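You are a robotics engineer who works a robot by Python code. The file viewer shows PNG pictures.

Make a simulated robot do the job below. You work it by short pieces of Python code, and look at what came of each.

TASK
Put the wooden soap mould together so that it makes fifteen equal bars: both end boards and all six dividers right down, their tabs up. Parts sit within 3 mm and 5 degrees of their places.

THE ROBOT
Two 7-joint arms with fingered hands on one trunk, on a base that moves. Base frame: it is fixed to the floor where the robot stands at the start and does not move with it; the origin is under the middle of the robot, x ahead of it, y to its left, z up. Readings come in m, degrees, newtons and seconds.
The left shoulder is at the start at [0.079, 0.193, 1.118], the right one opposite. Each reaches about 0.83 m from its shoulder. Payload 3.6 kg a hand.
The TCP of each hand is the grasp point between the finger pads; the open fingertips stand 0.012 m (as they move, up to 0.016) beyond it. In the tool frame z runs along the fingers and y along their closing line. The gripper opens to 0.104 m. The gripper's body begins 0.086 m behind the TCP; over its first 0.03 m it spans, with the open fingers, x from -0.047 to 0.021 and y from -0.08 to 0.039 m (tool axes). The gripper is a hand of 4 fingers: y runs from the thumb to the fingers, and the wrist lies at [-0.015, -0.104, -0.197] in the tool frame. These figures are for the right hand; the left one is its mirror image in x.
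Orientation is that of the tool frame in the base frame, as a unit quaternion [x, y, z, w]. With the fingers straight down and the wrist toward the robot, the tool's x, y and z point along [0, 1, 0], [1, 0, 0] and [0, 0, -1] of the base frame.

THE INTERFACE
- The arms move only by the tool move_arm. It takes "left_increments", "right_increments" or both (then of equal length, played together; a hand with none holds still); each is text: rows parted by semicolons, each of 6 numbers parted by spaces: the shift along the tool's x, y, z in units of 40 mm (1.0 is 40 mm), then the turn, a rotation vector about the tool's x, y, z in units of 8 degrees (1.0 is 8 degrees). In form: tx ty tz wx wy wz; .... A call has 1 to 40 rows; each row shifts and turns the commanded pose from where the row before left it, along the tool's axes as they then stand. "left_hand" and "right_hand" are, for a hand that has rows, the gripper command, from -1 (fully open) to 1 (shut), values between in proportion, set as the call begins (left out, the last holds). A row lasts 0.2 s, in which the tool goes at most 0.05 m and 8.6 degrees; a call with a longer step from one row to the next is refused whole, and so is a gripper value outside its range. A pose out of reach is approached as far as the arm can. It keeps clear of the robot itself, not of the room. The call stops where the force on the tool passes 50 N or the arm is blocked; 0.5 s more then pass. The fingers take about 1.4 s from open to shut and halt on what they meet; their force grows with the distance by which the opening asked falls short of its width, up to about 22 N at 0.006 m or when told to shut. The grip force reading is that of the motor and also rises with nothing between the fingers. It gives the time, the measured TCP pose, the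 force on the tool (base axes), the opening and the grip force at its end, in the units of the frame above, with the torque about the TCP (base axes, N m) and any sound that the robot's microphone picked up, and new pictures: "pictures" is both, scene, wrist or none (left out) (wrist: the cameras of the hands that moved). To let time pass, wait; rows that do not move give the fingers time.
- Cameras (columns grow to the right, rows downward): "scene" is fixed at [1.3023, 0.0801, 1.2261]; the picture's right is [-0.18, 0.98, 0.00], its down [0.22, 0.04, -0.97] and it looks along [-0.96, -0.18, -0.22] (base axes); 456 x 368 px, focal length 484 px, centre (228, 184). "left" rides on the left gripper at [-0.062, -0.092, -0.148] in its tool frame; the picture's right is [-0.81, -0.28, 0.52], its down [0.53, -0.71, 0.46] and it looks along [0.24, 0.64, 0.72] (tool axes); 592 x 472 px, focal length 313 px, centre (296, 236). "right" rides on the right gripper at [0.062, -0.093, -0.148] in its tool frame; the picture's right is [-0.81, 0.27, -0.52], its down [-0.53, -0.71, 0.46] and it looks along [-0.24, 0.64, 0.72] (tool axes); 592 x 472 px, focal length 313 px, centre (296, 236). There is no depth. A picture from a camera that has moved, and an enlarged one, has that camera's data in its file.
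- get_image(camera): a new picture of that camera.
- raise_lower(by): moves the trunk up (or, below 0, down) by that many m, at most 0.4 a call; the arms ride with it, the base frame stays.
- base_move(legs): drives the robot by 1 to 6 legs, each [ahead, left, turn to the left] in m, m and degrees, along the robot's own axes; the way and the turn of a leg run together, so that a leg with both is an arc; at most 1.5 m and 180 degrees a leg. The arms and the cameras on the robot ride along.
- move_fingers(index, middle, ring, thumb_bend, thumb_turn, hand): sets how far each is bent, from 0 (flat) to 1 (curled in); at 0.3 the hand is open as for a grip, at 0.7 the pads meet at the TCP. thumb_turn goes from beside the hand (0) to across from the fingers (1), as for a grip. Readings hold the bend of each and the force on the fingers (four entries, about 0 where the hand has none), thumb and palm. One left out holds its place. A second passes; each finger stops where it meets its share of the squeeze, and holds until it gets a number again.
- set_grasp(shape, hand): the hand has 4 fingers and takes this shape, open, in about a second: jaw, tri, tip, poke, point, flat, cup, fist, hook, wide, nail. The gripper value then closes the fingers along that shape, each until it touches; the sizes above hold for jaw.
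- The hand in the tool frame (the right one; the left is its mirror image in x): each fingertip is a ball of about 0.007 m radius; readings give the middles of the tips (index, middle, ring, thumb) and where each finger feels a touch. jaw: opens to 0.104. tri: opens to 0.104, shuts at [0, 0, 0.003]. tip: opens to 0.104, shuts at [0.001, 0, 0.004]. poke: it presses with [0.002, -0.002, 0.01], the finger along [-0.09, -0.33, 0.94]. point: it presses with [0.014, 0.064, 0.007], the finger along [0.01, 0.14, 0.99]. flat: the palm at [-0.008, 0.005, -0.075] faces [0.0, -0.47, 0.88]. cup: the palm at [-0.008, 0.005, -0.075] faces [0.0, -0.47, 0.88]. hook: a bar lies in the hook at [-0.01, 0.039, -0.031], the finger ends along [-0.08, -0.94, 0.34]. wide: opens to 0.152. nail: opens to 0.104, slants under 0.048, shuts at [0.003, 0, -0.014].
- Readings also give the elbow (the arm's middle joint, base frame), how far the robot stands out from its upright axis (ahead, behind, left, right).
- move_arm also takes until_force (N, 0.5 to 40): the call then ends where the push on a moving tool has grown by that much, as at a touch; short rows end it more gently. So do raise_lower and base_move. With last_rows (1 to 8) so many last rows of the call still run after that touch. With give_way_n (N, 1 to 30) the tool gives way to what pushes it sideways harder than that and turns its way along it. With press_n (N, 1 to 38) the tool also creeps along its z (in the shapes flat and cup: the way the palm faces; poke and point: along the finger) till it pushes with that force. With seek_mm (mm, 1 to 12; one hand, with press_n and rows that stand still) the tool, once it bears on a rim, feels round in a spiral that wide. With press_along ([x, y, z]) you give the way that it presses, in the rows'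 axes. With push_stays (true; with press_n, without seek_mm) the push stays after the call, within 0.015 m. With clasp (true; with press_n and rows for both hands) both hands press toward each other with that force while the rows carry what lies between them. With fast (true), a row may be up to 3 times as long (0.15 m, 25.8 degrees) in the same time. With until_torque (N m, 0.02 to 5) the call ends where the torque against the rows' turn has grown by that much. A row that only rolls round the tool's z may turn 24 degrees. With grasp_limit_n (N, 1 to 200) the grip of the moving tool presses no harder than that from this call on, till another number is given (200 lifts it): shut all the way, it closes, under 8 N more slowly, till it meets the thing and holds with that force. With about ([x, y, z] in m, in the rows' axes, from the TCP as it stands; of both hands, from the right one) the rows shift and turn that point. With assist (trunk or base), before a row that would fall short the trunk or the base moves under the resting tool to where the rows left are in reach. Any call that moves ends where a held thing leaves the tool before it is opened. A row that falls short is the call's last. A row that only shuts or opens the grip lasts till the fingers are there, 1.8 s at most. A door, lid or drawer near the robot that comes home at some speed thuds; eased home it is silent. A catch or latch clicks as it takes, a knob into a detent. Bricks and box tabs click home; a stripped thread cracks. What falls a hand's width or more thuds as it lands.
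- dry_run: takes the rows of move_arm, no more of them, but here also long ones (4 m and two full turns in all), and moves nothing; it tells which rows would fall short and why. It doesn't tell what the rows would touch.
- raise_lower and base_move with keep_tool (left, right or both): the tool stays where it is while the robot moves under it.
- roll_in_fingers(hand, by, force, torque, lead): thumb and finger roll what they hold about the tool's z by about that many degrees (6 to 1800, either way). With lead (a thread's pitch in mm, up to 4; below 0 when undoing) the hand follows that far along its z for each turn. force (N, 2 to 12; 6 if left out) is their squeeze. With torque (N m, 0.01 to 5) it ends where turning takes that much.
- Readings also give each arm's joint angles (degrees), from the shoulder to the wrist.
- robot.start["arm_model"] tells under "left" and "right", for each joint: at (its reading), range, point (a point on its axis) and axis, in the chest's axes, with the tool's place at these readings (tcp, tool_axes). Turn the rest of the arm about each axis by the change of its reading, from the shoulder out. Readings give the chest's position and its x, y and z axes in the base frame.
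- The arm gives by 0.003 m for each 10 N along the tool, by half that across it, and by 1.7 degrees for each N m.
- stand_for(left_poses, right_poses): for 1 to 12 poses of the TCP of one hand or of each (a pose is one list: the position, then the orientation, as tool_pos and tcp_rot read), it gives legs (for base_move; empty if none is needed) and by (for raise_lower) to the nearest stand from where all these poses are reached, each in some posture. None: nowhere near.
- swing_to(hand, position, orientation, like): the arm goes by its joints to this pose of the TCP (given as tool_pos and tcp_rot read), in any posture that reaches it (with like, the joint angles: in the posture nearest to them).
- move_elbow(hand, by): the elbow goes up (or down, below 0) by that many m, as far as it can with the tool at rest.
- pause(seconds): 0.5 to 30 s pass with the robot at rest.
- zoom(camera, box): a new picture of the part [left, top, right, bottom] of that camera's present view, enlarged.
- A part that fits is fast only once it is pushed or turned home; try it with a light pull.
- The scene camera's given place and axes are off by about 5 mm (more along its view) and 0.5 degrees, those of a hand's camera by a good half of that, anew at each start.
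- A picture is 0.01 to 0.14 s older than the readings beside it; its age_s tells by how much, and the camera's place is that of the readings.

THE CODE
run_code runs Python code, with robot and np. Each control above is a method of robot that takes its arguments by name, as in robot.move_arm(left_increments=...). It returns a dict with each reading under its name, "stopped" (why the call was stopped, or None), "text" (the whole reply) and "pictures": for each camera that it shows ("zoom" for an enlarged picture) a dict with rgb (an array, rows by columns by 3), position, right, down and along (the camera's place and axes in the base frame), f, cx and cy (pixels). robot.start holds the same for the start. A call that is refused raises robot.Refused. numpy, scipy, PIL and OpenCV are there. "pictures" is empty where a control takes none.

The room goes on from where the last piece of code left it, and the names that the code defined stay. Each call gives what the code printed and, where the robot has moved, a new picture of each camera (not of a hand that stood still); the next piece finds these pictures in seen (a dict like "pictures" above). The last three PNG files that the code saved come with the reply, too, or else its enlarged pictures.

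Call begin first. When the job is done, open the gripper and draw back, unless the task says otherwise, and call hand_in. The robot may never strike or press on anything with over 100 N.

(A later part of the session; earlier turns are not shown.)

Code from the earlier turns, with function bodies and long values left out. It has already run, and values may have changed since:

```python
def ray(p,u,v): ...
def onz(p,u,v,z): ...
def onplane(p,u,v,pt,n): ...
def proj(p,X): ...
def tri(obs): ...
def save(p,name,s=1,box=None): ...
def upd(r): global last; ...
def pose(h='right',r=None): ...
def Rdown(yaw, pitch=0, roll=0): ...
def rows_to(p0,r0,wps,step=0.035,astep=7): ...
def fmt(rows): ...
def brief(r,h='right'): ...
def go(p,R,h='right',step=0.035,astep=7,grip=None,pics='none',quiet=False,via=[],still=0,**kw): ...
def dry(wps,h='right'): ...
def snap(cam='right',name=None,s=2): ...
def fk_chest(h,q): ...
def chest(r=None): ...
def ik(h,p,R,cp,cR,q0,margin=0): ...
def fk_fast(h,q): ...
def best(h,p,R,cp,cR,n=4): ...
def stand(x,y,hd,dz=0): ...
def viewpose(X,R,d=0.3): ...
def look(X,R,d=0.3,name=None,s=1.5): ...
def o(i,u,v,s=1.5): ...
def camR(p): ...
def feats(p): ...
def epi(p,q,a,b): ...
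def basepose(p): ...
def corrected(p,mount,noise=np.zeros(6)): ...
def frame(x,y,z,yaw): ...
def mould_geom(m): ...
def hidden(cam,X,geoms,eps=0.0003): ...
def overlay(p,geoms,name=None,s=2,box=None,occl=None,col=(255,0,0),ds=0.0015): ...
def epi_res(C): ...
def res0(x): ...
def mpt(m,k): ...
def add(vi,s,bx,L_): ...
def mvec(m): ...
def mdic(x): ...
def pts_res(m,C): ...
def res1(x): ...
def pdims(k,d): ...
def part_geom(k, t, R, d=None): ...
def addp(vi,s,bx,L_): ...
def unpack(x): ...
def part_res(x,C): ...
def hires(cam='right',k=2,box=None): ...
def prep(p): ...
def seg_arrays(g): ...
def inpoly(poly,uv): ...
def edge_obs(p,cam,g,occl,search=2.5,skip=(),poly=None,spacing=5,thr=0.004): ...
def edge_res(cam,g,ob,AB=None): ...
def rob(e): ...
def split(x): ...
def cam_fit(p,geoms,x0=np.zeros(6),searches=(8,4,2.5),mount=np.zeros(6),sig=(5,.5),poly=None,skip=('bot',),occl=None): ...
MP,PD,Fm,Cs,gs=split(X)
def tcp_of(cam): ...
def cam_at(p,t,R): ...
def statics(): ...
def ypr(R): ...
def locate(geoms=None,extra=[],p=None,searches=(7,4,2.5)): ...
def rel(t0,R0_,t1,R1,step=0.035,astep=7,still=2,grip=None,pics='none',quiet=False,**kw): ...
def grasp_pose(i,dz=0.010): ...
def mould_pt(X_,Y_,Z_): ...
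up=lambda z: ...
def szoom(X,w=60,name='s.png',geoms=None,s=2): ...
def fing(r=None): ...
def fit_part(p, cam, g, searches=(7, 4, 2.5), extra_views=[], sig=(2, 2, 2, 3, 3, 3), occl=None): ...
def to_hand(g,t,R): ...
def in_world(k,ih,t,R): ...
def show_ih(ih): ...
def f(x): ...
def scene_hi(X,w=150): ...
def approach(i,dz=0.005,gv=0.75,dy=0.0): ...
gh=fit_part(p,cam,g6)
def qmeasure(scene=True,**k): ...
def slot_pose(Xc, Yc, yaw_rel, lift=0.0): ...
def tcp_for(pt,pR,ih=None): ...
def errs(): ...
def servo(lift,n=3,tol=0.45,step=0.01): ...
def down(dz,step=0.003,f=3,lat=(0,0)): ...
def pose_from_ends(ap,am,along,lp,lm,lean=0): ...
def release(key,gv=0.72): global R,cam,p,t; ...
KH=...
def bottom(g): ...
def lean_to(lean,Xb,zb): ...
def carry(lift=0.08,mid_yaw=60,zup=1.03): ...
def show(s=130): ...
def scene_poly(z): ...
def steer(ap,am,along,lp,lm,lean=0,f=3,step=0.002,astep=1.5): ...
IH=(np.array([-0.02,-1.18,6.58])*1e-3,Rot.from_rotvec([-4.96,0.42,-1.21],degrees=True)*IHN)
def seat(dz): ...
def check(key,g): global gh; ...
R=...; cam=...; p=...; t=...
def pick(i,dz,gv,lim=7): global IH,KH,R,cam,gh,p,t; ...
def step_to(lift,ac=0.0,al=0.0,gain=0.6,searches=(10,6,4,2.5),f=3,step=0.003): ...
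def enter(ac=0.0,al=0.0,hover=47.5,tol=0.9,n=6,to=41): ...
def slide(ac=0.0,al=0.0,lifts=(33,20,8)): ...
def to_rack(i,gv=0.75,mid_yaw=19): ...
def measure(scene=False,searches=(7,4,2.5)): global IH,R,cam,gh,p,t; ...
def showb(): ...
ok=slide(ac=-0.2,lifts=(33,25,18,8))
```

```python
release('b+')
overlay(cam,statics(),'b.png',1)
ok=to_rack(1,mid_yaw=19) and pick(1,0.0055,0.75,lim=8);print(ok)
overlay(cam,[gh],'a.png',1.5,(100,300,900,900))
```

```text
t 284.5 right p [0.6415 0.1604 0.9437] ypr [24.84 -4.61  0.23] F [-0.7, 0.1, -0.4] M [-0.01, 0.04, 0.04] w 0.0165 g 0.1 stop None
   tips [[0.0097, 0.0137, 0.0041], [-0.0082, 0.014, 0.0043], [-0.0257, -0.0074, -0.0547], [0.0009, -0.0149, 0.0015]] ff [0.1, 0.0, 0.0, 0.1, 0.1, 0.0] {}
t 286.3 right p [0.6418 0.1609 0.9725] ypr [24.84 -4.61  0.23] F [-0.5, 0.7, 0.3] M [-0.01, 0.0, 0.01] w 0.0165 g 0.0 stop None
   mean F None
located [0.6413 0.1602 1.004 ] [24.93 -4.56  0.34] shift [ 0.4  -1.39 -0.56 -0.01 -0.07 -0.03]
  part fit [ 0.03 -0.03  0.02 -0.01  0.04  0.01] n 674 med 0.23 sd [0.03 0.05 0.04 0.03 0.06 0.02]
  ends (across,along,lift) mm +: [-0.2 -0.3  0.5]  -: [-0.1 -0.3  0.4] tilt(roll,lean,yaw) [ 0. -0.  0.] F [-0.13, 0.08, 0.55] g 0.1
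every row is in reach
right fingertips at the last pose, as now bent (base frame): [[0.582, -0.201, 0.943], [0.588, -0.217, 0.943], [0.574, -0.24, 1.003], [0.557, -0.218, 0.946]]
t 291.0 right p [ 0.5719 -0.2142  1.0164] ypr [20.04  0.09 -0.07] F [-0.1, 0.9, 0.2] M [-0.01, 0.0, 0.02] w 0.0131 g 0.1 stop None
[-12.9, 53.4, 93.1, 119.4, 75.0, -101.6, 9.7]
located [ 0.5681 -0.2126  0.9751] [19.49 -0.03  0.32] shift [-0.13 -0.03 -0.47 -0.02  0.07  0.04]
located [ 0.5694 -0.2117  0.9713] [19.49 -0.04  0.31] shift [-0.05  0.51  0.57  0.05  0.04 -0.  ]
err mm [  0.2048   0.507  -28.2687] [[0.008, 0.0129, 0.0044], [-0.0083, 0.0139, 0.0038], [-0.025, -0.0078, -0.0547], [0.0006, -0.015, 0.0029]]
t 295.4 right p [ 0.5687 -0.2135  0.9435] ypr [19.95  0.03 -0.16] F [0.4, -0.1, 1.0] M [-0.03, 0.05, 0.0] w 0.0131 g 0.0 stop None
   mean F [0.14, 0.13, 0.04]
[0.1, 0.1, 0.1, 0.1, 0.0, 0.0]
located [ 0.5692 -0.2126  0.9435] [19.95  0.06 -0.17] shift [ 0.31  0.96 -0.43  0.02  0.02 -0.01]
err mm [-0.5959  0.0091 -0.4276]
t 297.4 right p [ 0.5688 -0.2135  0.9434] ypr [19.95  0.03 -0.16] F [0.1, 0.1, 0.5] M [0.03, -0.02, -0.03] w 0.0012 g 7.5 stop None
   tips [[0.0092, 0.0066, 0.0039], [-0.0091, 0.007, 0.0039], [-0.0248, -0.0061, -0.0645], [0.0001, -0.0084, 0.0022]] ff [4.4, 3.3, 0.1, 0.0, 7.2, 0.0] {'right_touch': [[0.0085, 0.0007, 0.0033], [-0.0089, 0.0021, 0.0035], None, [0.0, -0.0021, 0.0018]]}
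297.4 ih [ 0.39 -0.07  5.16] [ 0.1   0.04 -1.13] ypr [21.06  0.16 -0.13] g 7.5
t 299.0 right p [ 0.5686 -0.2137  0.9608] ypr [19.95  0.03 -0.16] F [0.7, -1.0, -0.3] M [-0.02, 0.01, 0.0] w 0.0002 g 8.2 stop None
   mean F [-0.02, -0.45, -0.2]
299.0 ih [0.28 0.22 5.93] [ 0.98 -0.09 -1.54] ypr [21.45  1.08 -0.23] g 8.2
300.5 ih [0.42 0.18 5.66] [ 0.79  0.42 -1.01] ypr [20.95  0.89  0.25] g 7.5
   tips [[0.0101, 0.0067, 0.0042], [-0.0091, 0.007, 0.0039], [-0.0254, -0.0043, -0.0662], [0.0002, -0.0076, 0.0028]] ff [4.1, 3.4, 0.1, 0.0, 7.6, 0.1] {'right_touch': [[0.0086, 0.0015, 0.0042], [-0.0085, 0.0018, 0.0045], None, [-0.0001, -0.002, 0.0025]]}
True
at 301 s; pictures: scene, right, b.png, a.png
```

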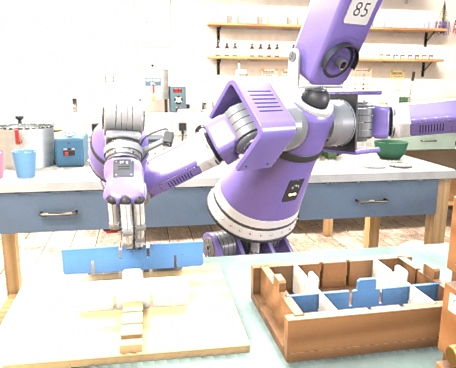

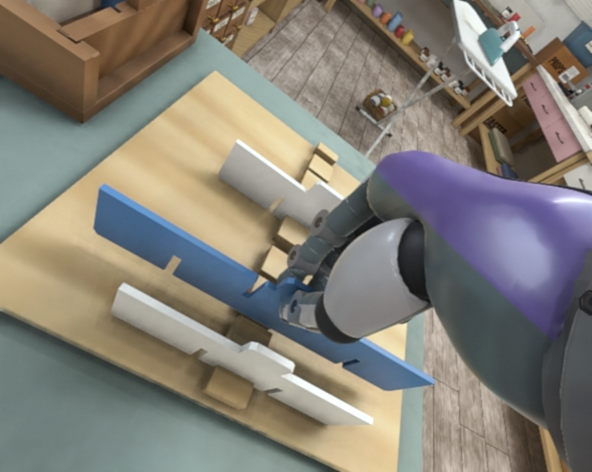

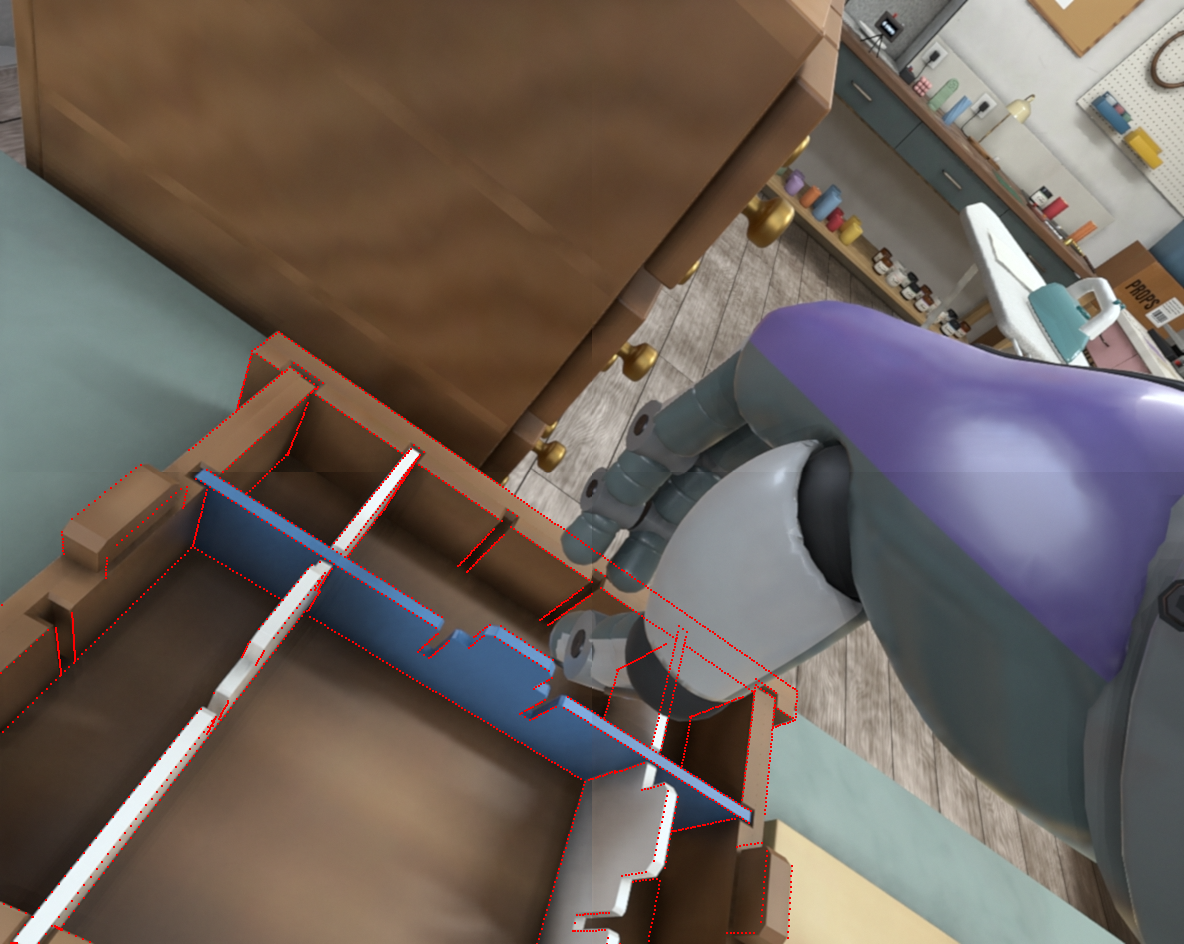

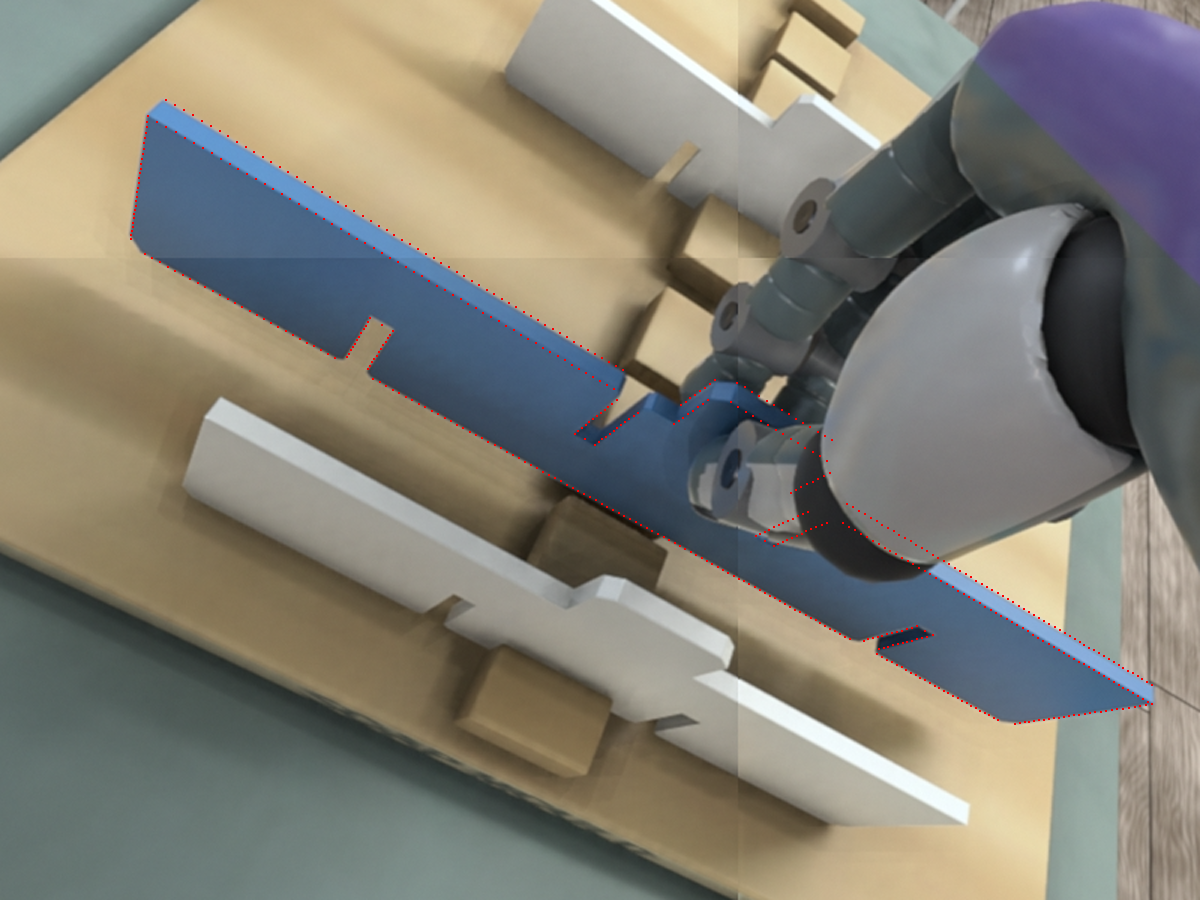

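```python
SL=(-PD['sy'],0,0)
ok=carry(mid_yaw=19,lift=0.085)
if ok:
    step_to(68,ac=-0.2,searches=(20,12,7,4,2.5),step=0.005)
    step_to(53,ac=-0.2,searches=(20,12,7,4,2.5),step=0.005)
    ok=enter(ac=-0.2,n=8,hover=48.5,tol=1.0);print(ok)
showb()
```

```text
every row is in reach
right fingertips at the last pose, as now bent (base frame): [[0.596, 0.152, 0.941], [0.602, 0.136, 0.941], [0.596, 0.117, 1.011], [0.585, 0.139, 0.942]]
t 302.4 right p [ 0.5701 -0.2109  1.0304] ypr [19.95  0.16  0.03] F [0.5, 0.9, 0.0] M [0.02, -0.03, 0.02] w 0.0006 g 8.2 stop None
t 307.2 right p [0.5897 0.1389 1.0276] ypr [20.37 -0.84 -0.81] F [0.0, 0.5, 0.2] M [0.02, 0.04, -0.01] w 0.0005 g 7.5 stop None
[-26.4, 110.4, 73.4, 117.3, 69.9, -85.2, 70.8] [0.4748, -0.1956, 1.1825]
   tips [[0.0101, 0.0067, 0.0042], [-0.0104, 0.0074, 0.0034], [-0.0254, -0.0043, -0.0662], [0.0002, -0.0076, 0.0028]] ff [3.9, 3.5, 0.0, 0.0, 7.3, 0.0] {'right_touch': [[0.0088, 0.0019, 0.0037], [-0.0094, 0.0019, 0.0029], None, [0.0004, -0.0012, 0.0025]]}
307.2 ih [0.31 0.1  5.25] [1.29 0.   0.51] ypr [19.82  0.45 -0.73] g 7.5
  ends (across,along,lift) mm +: [ 1.4 -2.4 81.4]  -: [-5.8 -2.3 84.4] tilt(roll,lean,yaw) [-0.7  0.5 -1.8] F [0.01, -0.02, -0.57] g 7.5
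308.6 ih [ 0.29 -0.39  5.13] [ 1.62 -0.25 -0.36] ypr [22.32  0.22 -0.24] g 7.9
  ends (across,along,lift) mm +: [-2.1 -0.1 66.9]  -: [ 1.  -0.  67.9] tilt(roll,lean,yaw) [-0.2  0.2  0.7] F [-0.05, 0.04, -0.45] g 7.9
309.8 ih [ 0.34 -0.43  5.05] [ 1.69 -0.22 -0.34] ypr [22.29  0.3  -0.24] g 7.9
  ends (across,along,lift) mm +: [-1.7  0.1 53.4]  -: [ 1.2  0.1 54.4] tilt(roll,lean,yaw) [-0.2  0.3  0.7] F [0.11, -0.19, -0.65] g 7.9
310.8 ih [ 0.33 -0.36  5.2 ] [ 1.76 -0.23 -0.31] ypr [21.77  0.35 -0.28] g 7.6
  ends (across,along,lift) mm +: [-0.7  0.  48.3]  -: [ 0.1  0.  49.5] tilt(roll,lean,yaw) [-0.3  0.3  0.2] F [-0.44, -0.07, -0.24] g 7.6
312.0 ih [ 0.24 -0.44  5.33] [ 2.15 -0.2  -0.65] ypr [21.61  0.64  0.23] g 8.1
  ends (across,along,lift) mm +: [-0.5  0.8 41.8]  -: [-0.4  0.8 40.8] tilt(roll,lean,yaw) [0.2 0.6 0. ] F [0.26, 0.28, 0.21] g 8.1
True
at 312 s; pictures: scene, right, a.png, b.png
```

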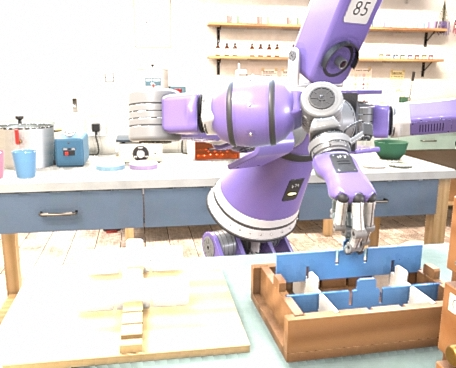

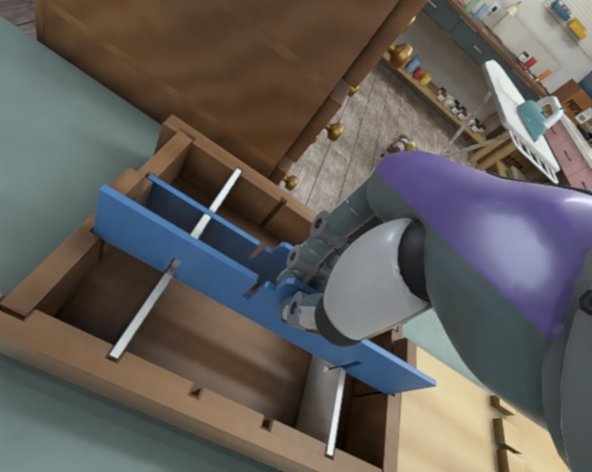

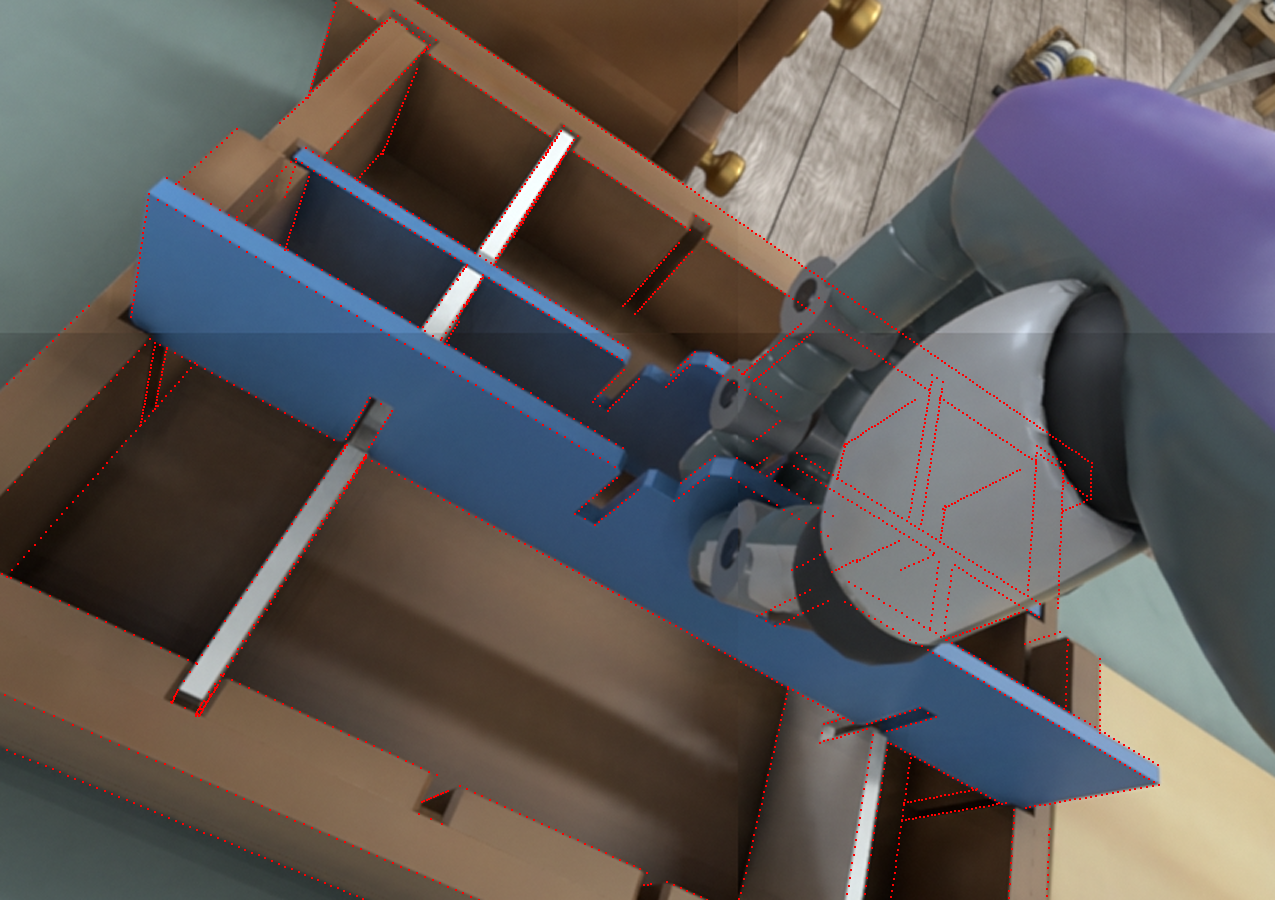

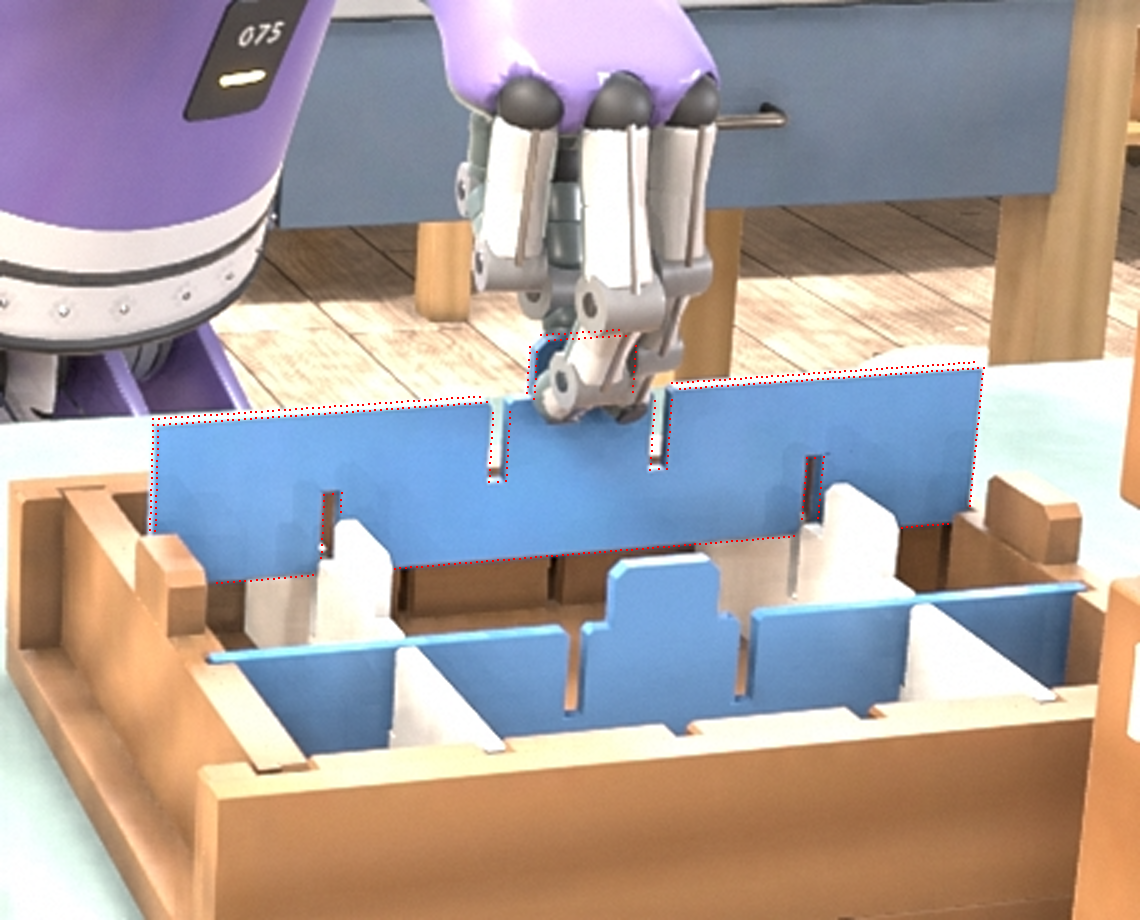

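```python
ok=slide(ac=-0.2,al=0.1,lifts=(33,25,18,8));print(ok)
showb()
```

```text
313.2 ih [ 0.35 -0.44  5.37] [ 2.45 -0.16 -0.5 ] ypr [21.47  0.5   0.21] g 8.2
  ends (across,along,lift) mm +: [ 0.1 -0.3 32.6]  -: [-0.3 -0.3 31.7] tilt(roll,lean,yaw) [ 0.2  0.5 -0.1] F [0.04, -0.22, -0.55] g 8.2
314.4 ih [ 0.27 -0.39  5.39] [ 2.79 -0.18 -0.59] ypr [21.57  0.31  0.08] g 8.1
  ends (across,along,lift) mm +: [-0.4  0.2 25.4]  -: [-0.4  0.2 25. ] tilt(roll,lean,yaw) [ 0.1  0.3 -0. ] F [-0.23, 0.52, -0.35] g 8.1
315.6 ih [ 0.15 -0.71  5.22] [ 2.13 -0.5  -0.89] ypr [21.8  -0.47 -0.49] g 7.6
  ends (across,along,lift) mm +: [-0.3 -0.1 17.7]  -: [ 0.5 -0.1 19.7] tilt(roll,lean,yaw) [-0.5 -0.5  0.2] F [-0.03, -0.02, -0.38] g 7.6
317.3 ih [ 0.29 -0.63  5.31] [ 1.92 -0.98 -0.81] ypr [21.68 -0.68 -0.93] g 7.8
  ends (across,along,lift) mm +: [ 0.3 -0.3  6.2]  -: [ 0.6 -0.2 10. ] tilt(roll,lean,yaw) [-0.9 -0.7  0.1] F [-0.19, 0.09, -0.53] g 7.8
stopped in row 7 (right hand): the force on the tool changed by as much as was a
319.2 ih [ 0.39 -0.43  5.41] [ 1.91 -0.11 -0.75] ypr [21.64 -0.68 -0.05] g 8.2
  ends (across,along,lift) mm +: [0.5 0.5 0.4]  -: [0.7 0.5 0.6] tilt(roll,lean,yaw) [-0.  -0.7  0.1] F None g 8.2
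True
at 319 s; pictures: scene, right, a.png, b.png
```

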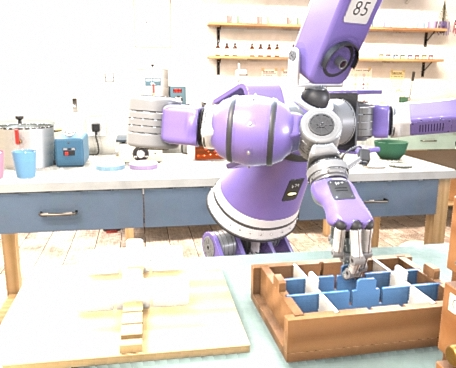

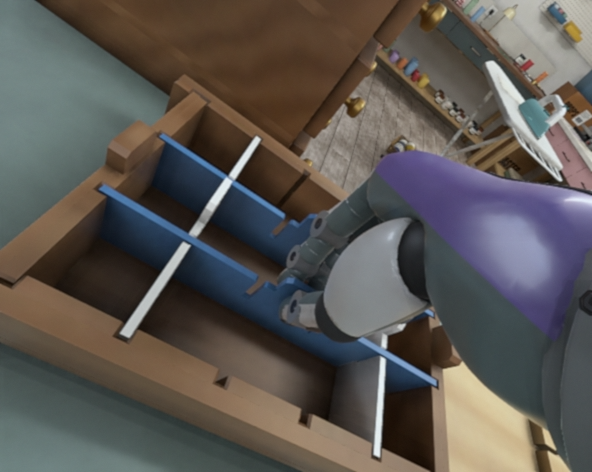

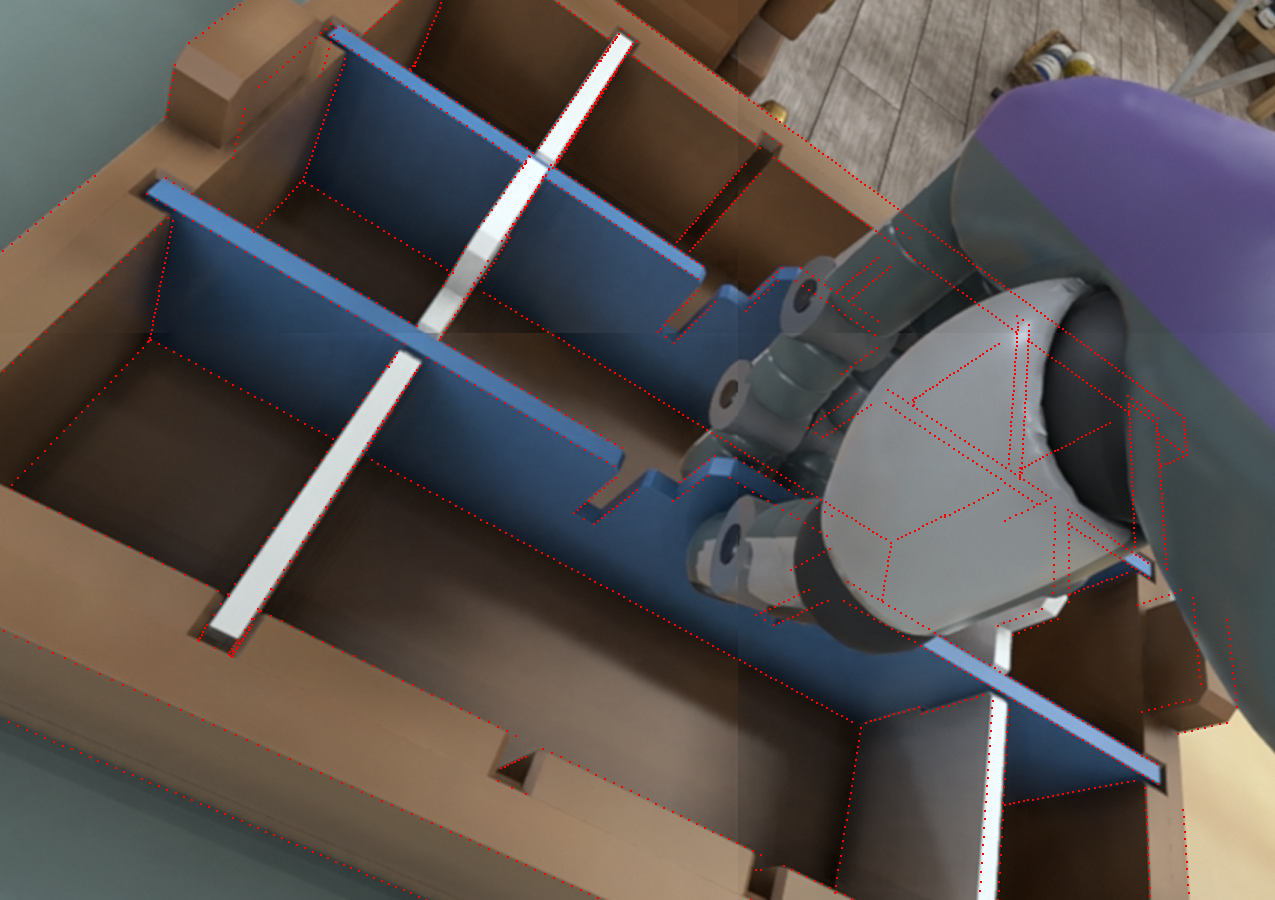

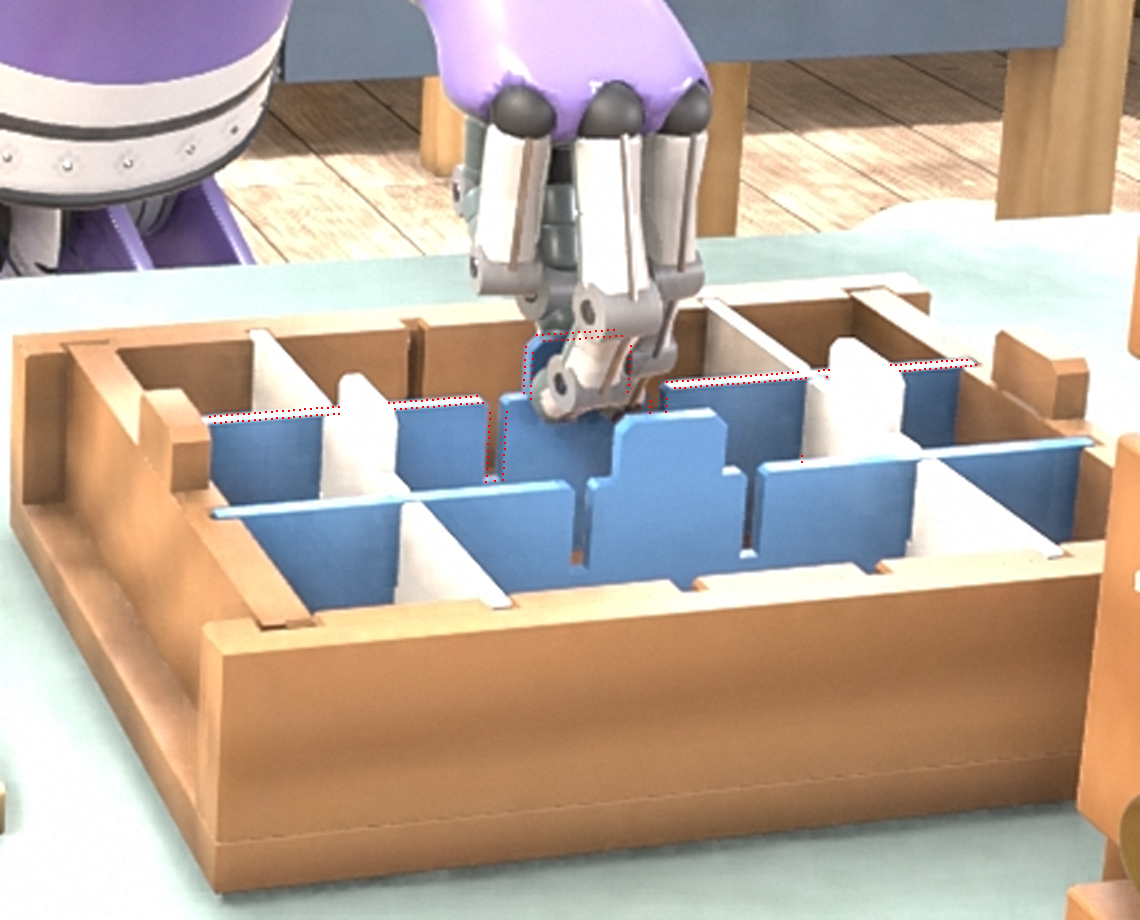

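```python
release('b-')
overlay(cam,statics(),'b.png',1)
ok=to_rack(4,mid_yaw=19) and pick(4,0.0055,0.75,lim=8);print(ok)
overlay(cam,[gh],'a.png',1.5,(100,300,900,900))
```

```text
t 320.9 right p [0.5904 0.1396 0.946 ] ypr [21.03 -2.35  0.22] F [-1.5, 0.1, -0.3] M [0.03, 0.03, 0.0] w 0.0128 g 0.0 stop None
   tips [[0.0086, 0.0138, 0.0042], [-0.0081, 0.0144, 0.0033], [-0.0251, -0.0073, -0.0556], [0.0, -0.0155, 0.0033]] ff [0.0, 0.1, 0.1, 0.0, 0.0, 0.1] {}
t 322.7 right p [0.5907 0.1406 0.9758] ypr [21.03 -2.35  0.22] F [-0.5, 0.2, 0.3] M [-0.04, 0.01, -0.02] w 0.0128 g 0.2 stop None
   mean F None
located [0.5929 0.1409 1.0053] [20.94 -2.54  0.22] shift [-0.74  0.15 -0.57  0.06  0.1   0.03]
  part fit [ 0.19 -0.22  0.03  0.04  0.51 -0.02] n 601 med 0.27 sd [0.03 0.06 0.05 0.04 0.06 0.02]
  ends (across,along,lift) mm +: [0.3 0.3 0.5]  -: [0.5 0.3 0.5] tilt(roll,lean,yaw) [-0.  -0.2  0. ] F [0.05, -0.03, 0.27] g 0.1
every row is in reach
right fingertips at the last pose, as now bent (base frame): [[0.676, -0.164, 0.944], [0.682, -0.18, 0.944], [0.668, -0.203, 1.004], [0.651, -0.182, 0.945]]
t 327.0 right p [ 0.6644 -0.1762  1.0179] ypr [19.54 -0.35  0.1 ] F [-0.7, -0.2, 0.8] M [-0.05, -0.02, 0.0] w 0.0117 g 0.0 stop None
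[-21.0, 67.4, 85.2, 104.3, 73.4, -86.3, 13.2]
located [ 0.6679 -0.1766  0.9758] [19.61 -0.16 -0.09] shift [ 0.13  0.27  0.57 -0.06 -0.04 -0.05]
located [ 0.6678 -0.1766  0.9717] [19.6  -0.17 -0.07] shift [-0.05  0.14  0.47 -0.08 -0.03  0.02]
err mm [  0.2916   0.0061 -28.6707] [[0.0086, 0.0138, 0.0042], [-0.0085, 0.0133, 0.0038], [-0.0251, -0.0073, -0.0556], [-0.0002, -0.015, 0.003]]
t 331.5 right p [ 0.6681 -0.1781  0.9422] ypr [19.7   0.32  0.06] F [0.4, 0.3, 0.1] M [-0.04, 0.01, -0.03] w 0.0117 g 0.2 stop None
   mean F [0.12, 0.13, -0.11]
[0.0, 0.0, 0.0, 0.1, 0.1, 0.1]
located [ 0.6681 -0.1779  0.9413] [19.57  0.32  0.04] shift [-0.23  0.84 -0.82 -0.05  0.02  0.02]
err mm [-1.007  -0.1676  1.8041]
t 333.1 right p [ 0.6682 -0.1781  0.9422] ypr [19.7   0.25 -0.04] F [0.5, 1.2, -0.6] M [0.01, -0.02, 0.03] w 0.0 g 7.7 stop None
   tips [[0.0093, 0.0066, 0.0046], [-0.0092, 0.0068, 0.0041], [-0.025, -0.0057, -0.063], [-0.0001, -0.0085, 0.0028]] ff [3.6, 4.0, 0.1, 0.0, 7.4, 0.1] {'right_touch': [[0.0087, 0.0018, 0.004], [-0.0098, 0.0005, 0.0042], None, [-0.0001, -0.0024, 0.0023]]}
333.1 ih [0.34 0.24 3.64] [-0.19  0.02  1.36] ypr [18.36  0.16  0.06] g 7.7
t 334.7 right p [ 0.6694 -0.1788  0.9589] ypr [19.7   0.25 -0.04] F [0.2, 0.2, -0.1] M [0.01, -0.01, 0.02] w 0.0 g 7.8 stop None
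   mean F [-0.17, 0.01, -0.41]
334.7 ih [ 0.25 -0.18  2.93] [1.45 0.79 1.03] ypr [18.64  1.79  0.74] g 7.8
336.2 ih [ 0.25 -0.14  2.98] [1.47 0.78 1.03] ypr [18.64  1.84  0.71] g 7.5
   tips [[0.0093, 0.0066, 0.0046], [-0.0092, 0.0068, 0.0041], [-0.0249, -0.005, -0.0657], [-0.0001, -0.0085, 0.0028]] ff [3.6, 3.9, 0.0, 0.0, 7.4, 0.1] {'right_touch': [[0.0091, 0.002, 0.0043], [-0.0094, 0.0007, 0.0036], None, [-0.0007, -0.0021, 0.002]]}
True
at 336 s; pictures: scene, right, b.png, a.png
```

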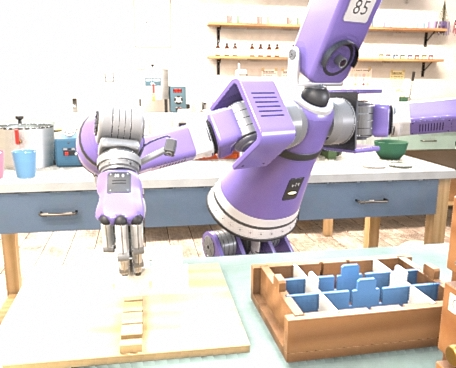

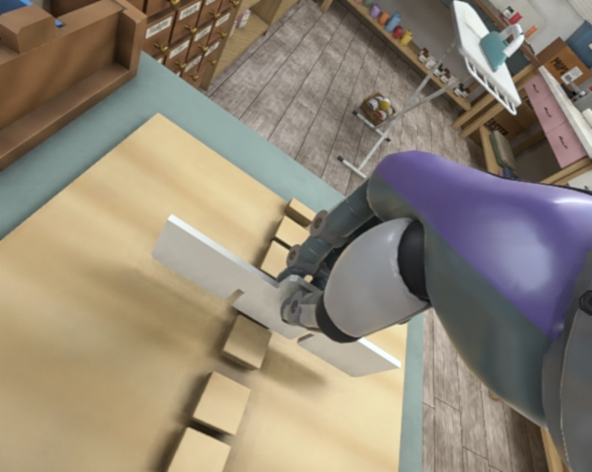

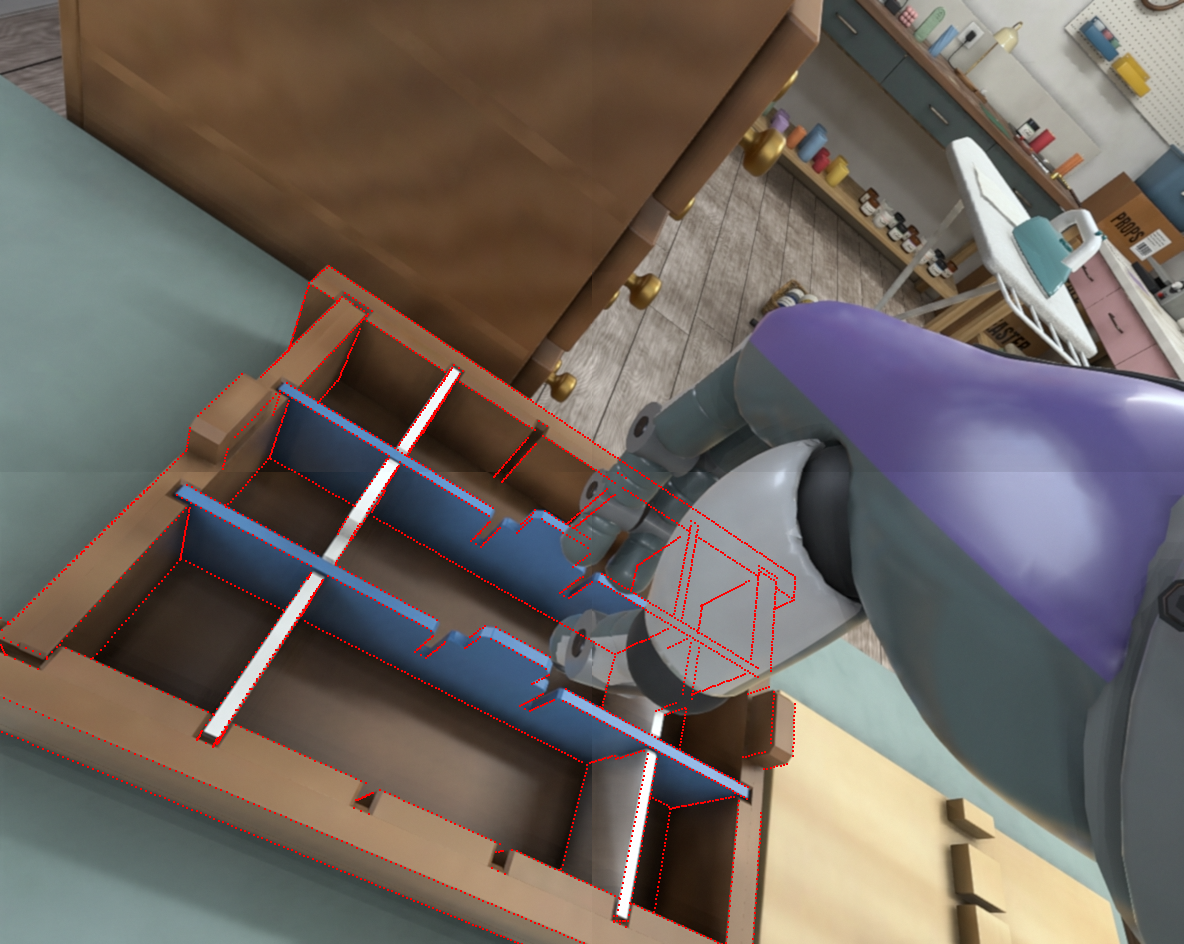

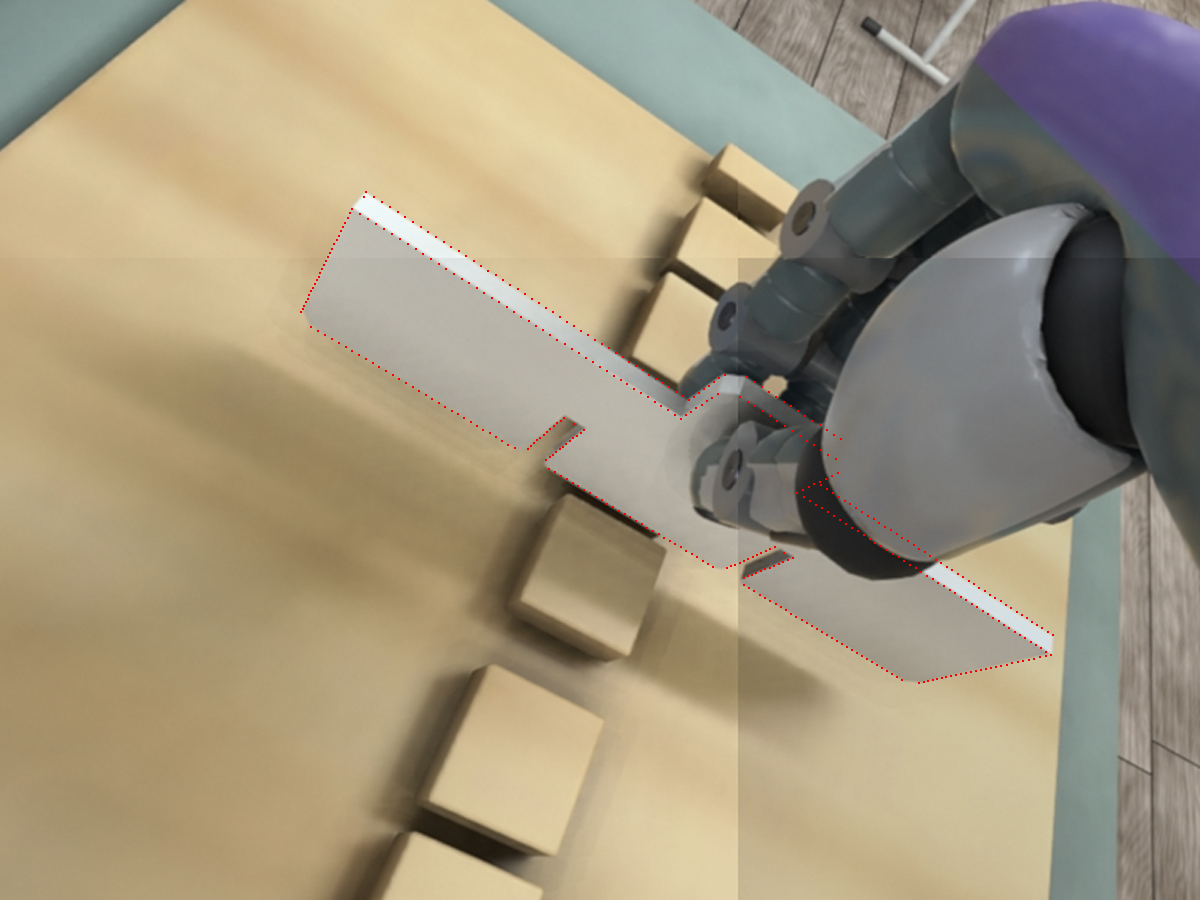

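```python
SL=(0,0.5*MP['pitch'],90)
ok=carry(mid_yaw=60,lift=0.085)
if ok:
    step_to(68,ac=0.1,searches=(20,12,7,4,2.5),step=0.005)
    step_to(53,ac=0.1,searches=(20,12,7,4,2.5),step=0.005)
    ok=enter(ac=0.1,n=8,hover=48,tol=0.9);print(ok)
show()
```

```text
every row is in reach
right fingertips at the last pose, as now bent (base frame): [[0.597, 0.176, 0.94], [0.613, 0.183, 0.941], [0.633, 0.176, 1.011], [0.611, 0.166, 0.941]]
t 337.9 right p [ 0.6687 -0.1768  1.0308] ypr [19.7   0.25 -0.04] F [-1.0, 0.5, 0.5] M [0.02, 0.0, 0.02] w 0.0 g 8.4 stop None
t 343.2 right p [0.6087 0.1719 1.0282] ypr [112.5   -1.8   -0.94] F [-0.2, -0.3, -0.6] M [-0.01, -0.01, -0.01] w 0.0 g 8.5 stop None
[-32.9, 117.7, 72.6, 77.0, 131.3, -74.3, -56.4] [0.4894, -0.1569, 1.1774]
   tips [[0.0079, 0.0066, 0.0046], [-0.009, 0.0061, 0.0039], [-0.0244, -0.0037, -0.0659], [-0.0001, -0.0085, 0.0028]] ff [3.4, 4.5, 0.0, 0.0, 7.8, 0.0] {'right_touch': [[0.0086, 0.002, 0.0046], [-0.0075, 0.0006, 0.0039], None, [-0.0006, -0.0024, 0.003]]}
343.2 ih [ 0.15 -0.33  2.96] [2.36 0.56 1.98] ypr [110.55   0.55  -0.26] g 8.5
  ends (across,along,lift) mm +: [-1.2 -1.4 85.4]  -: [-4.2 -1.4 86.1] tilt(roll,lean,yaw) [-0.3  0.6 -1. ] F [-0.01, -0.16, -0.2] g 8.5
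344.6 ih [ 0.15 -0.21  3.19] [2.41 0.47 2.04] ypr [111.46   0.58  -0.38] g 7.9
  ends (across,along,lift) mm +: [-0.6  0.7 67.6]  -: [-1.   0.7 68.7] tilt(roll,lean,yaw) [-0.4  0.6 -0.1] F [-0.34, 0.16, -0.55] g 7.9
346.0 ih [ 0.11 -0.3   3.1 ] [2.32 0.38 2.13] ypr [111.33  -0.1    0.01] g 8.2
  ends (across,along,lift) mm +: [ 1.1 -0.2 53. ]  -: [ 0.4 -0.2 53. ] tilt(roll,lean,yaw) [ 0.  -0.1 -0.2] F [0.3, -0.23, -0.25] g 8.2
347.0 ih [ 0.06 -0.51  2.97] [ 1.96 -0.98  3.37] ypr [110.07  -0.5   -1.31] g 8.2
  ends (across,along,lift) mm +: [ 3.  -1.5 46.4]  -: [-1.4 -1.4 50.2] tilt(roll,lean,yaw) [-1.3 -0.5 -1.5] F [-0.53, 0.07, -0.31] g 8.2
348.0 ih [ 0.04 -0.51  2.98] [ 1.95 -0.97  3.36] ypr [111.81  -0.12  -0.02] g 8.0
  ends (across,along,lift) mm +: [-0.6 -0.2 48.3]  -: [ 0.1 -0.2 48.3] tilt(roll,lean,yaw) [-0.  -0.1  0.2] F [-0.28, -0.01, -0.25] g 8.0
349.2 ih [ 0.05 -0.52  2.94] [ 1.07 -1.09  3.6 ] ypr [111.55  -0.96  -0.06] g 8.0
  ends (across,along,lift) mm +: [-0.2  0.1 40.4]  -: [-0.3  0.1 40.6] tilt(roll,lean,yaw) [-0.1 -1.  -0. ] F [0.27, 0.17, -0.37] g 8.0
True
at 349 s; pictures: scene, right, a.png, b.png
```

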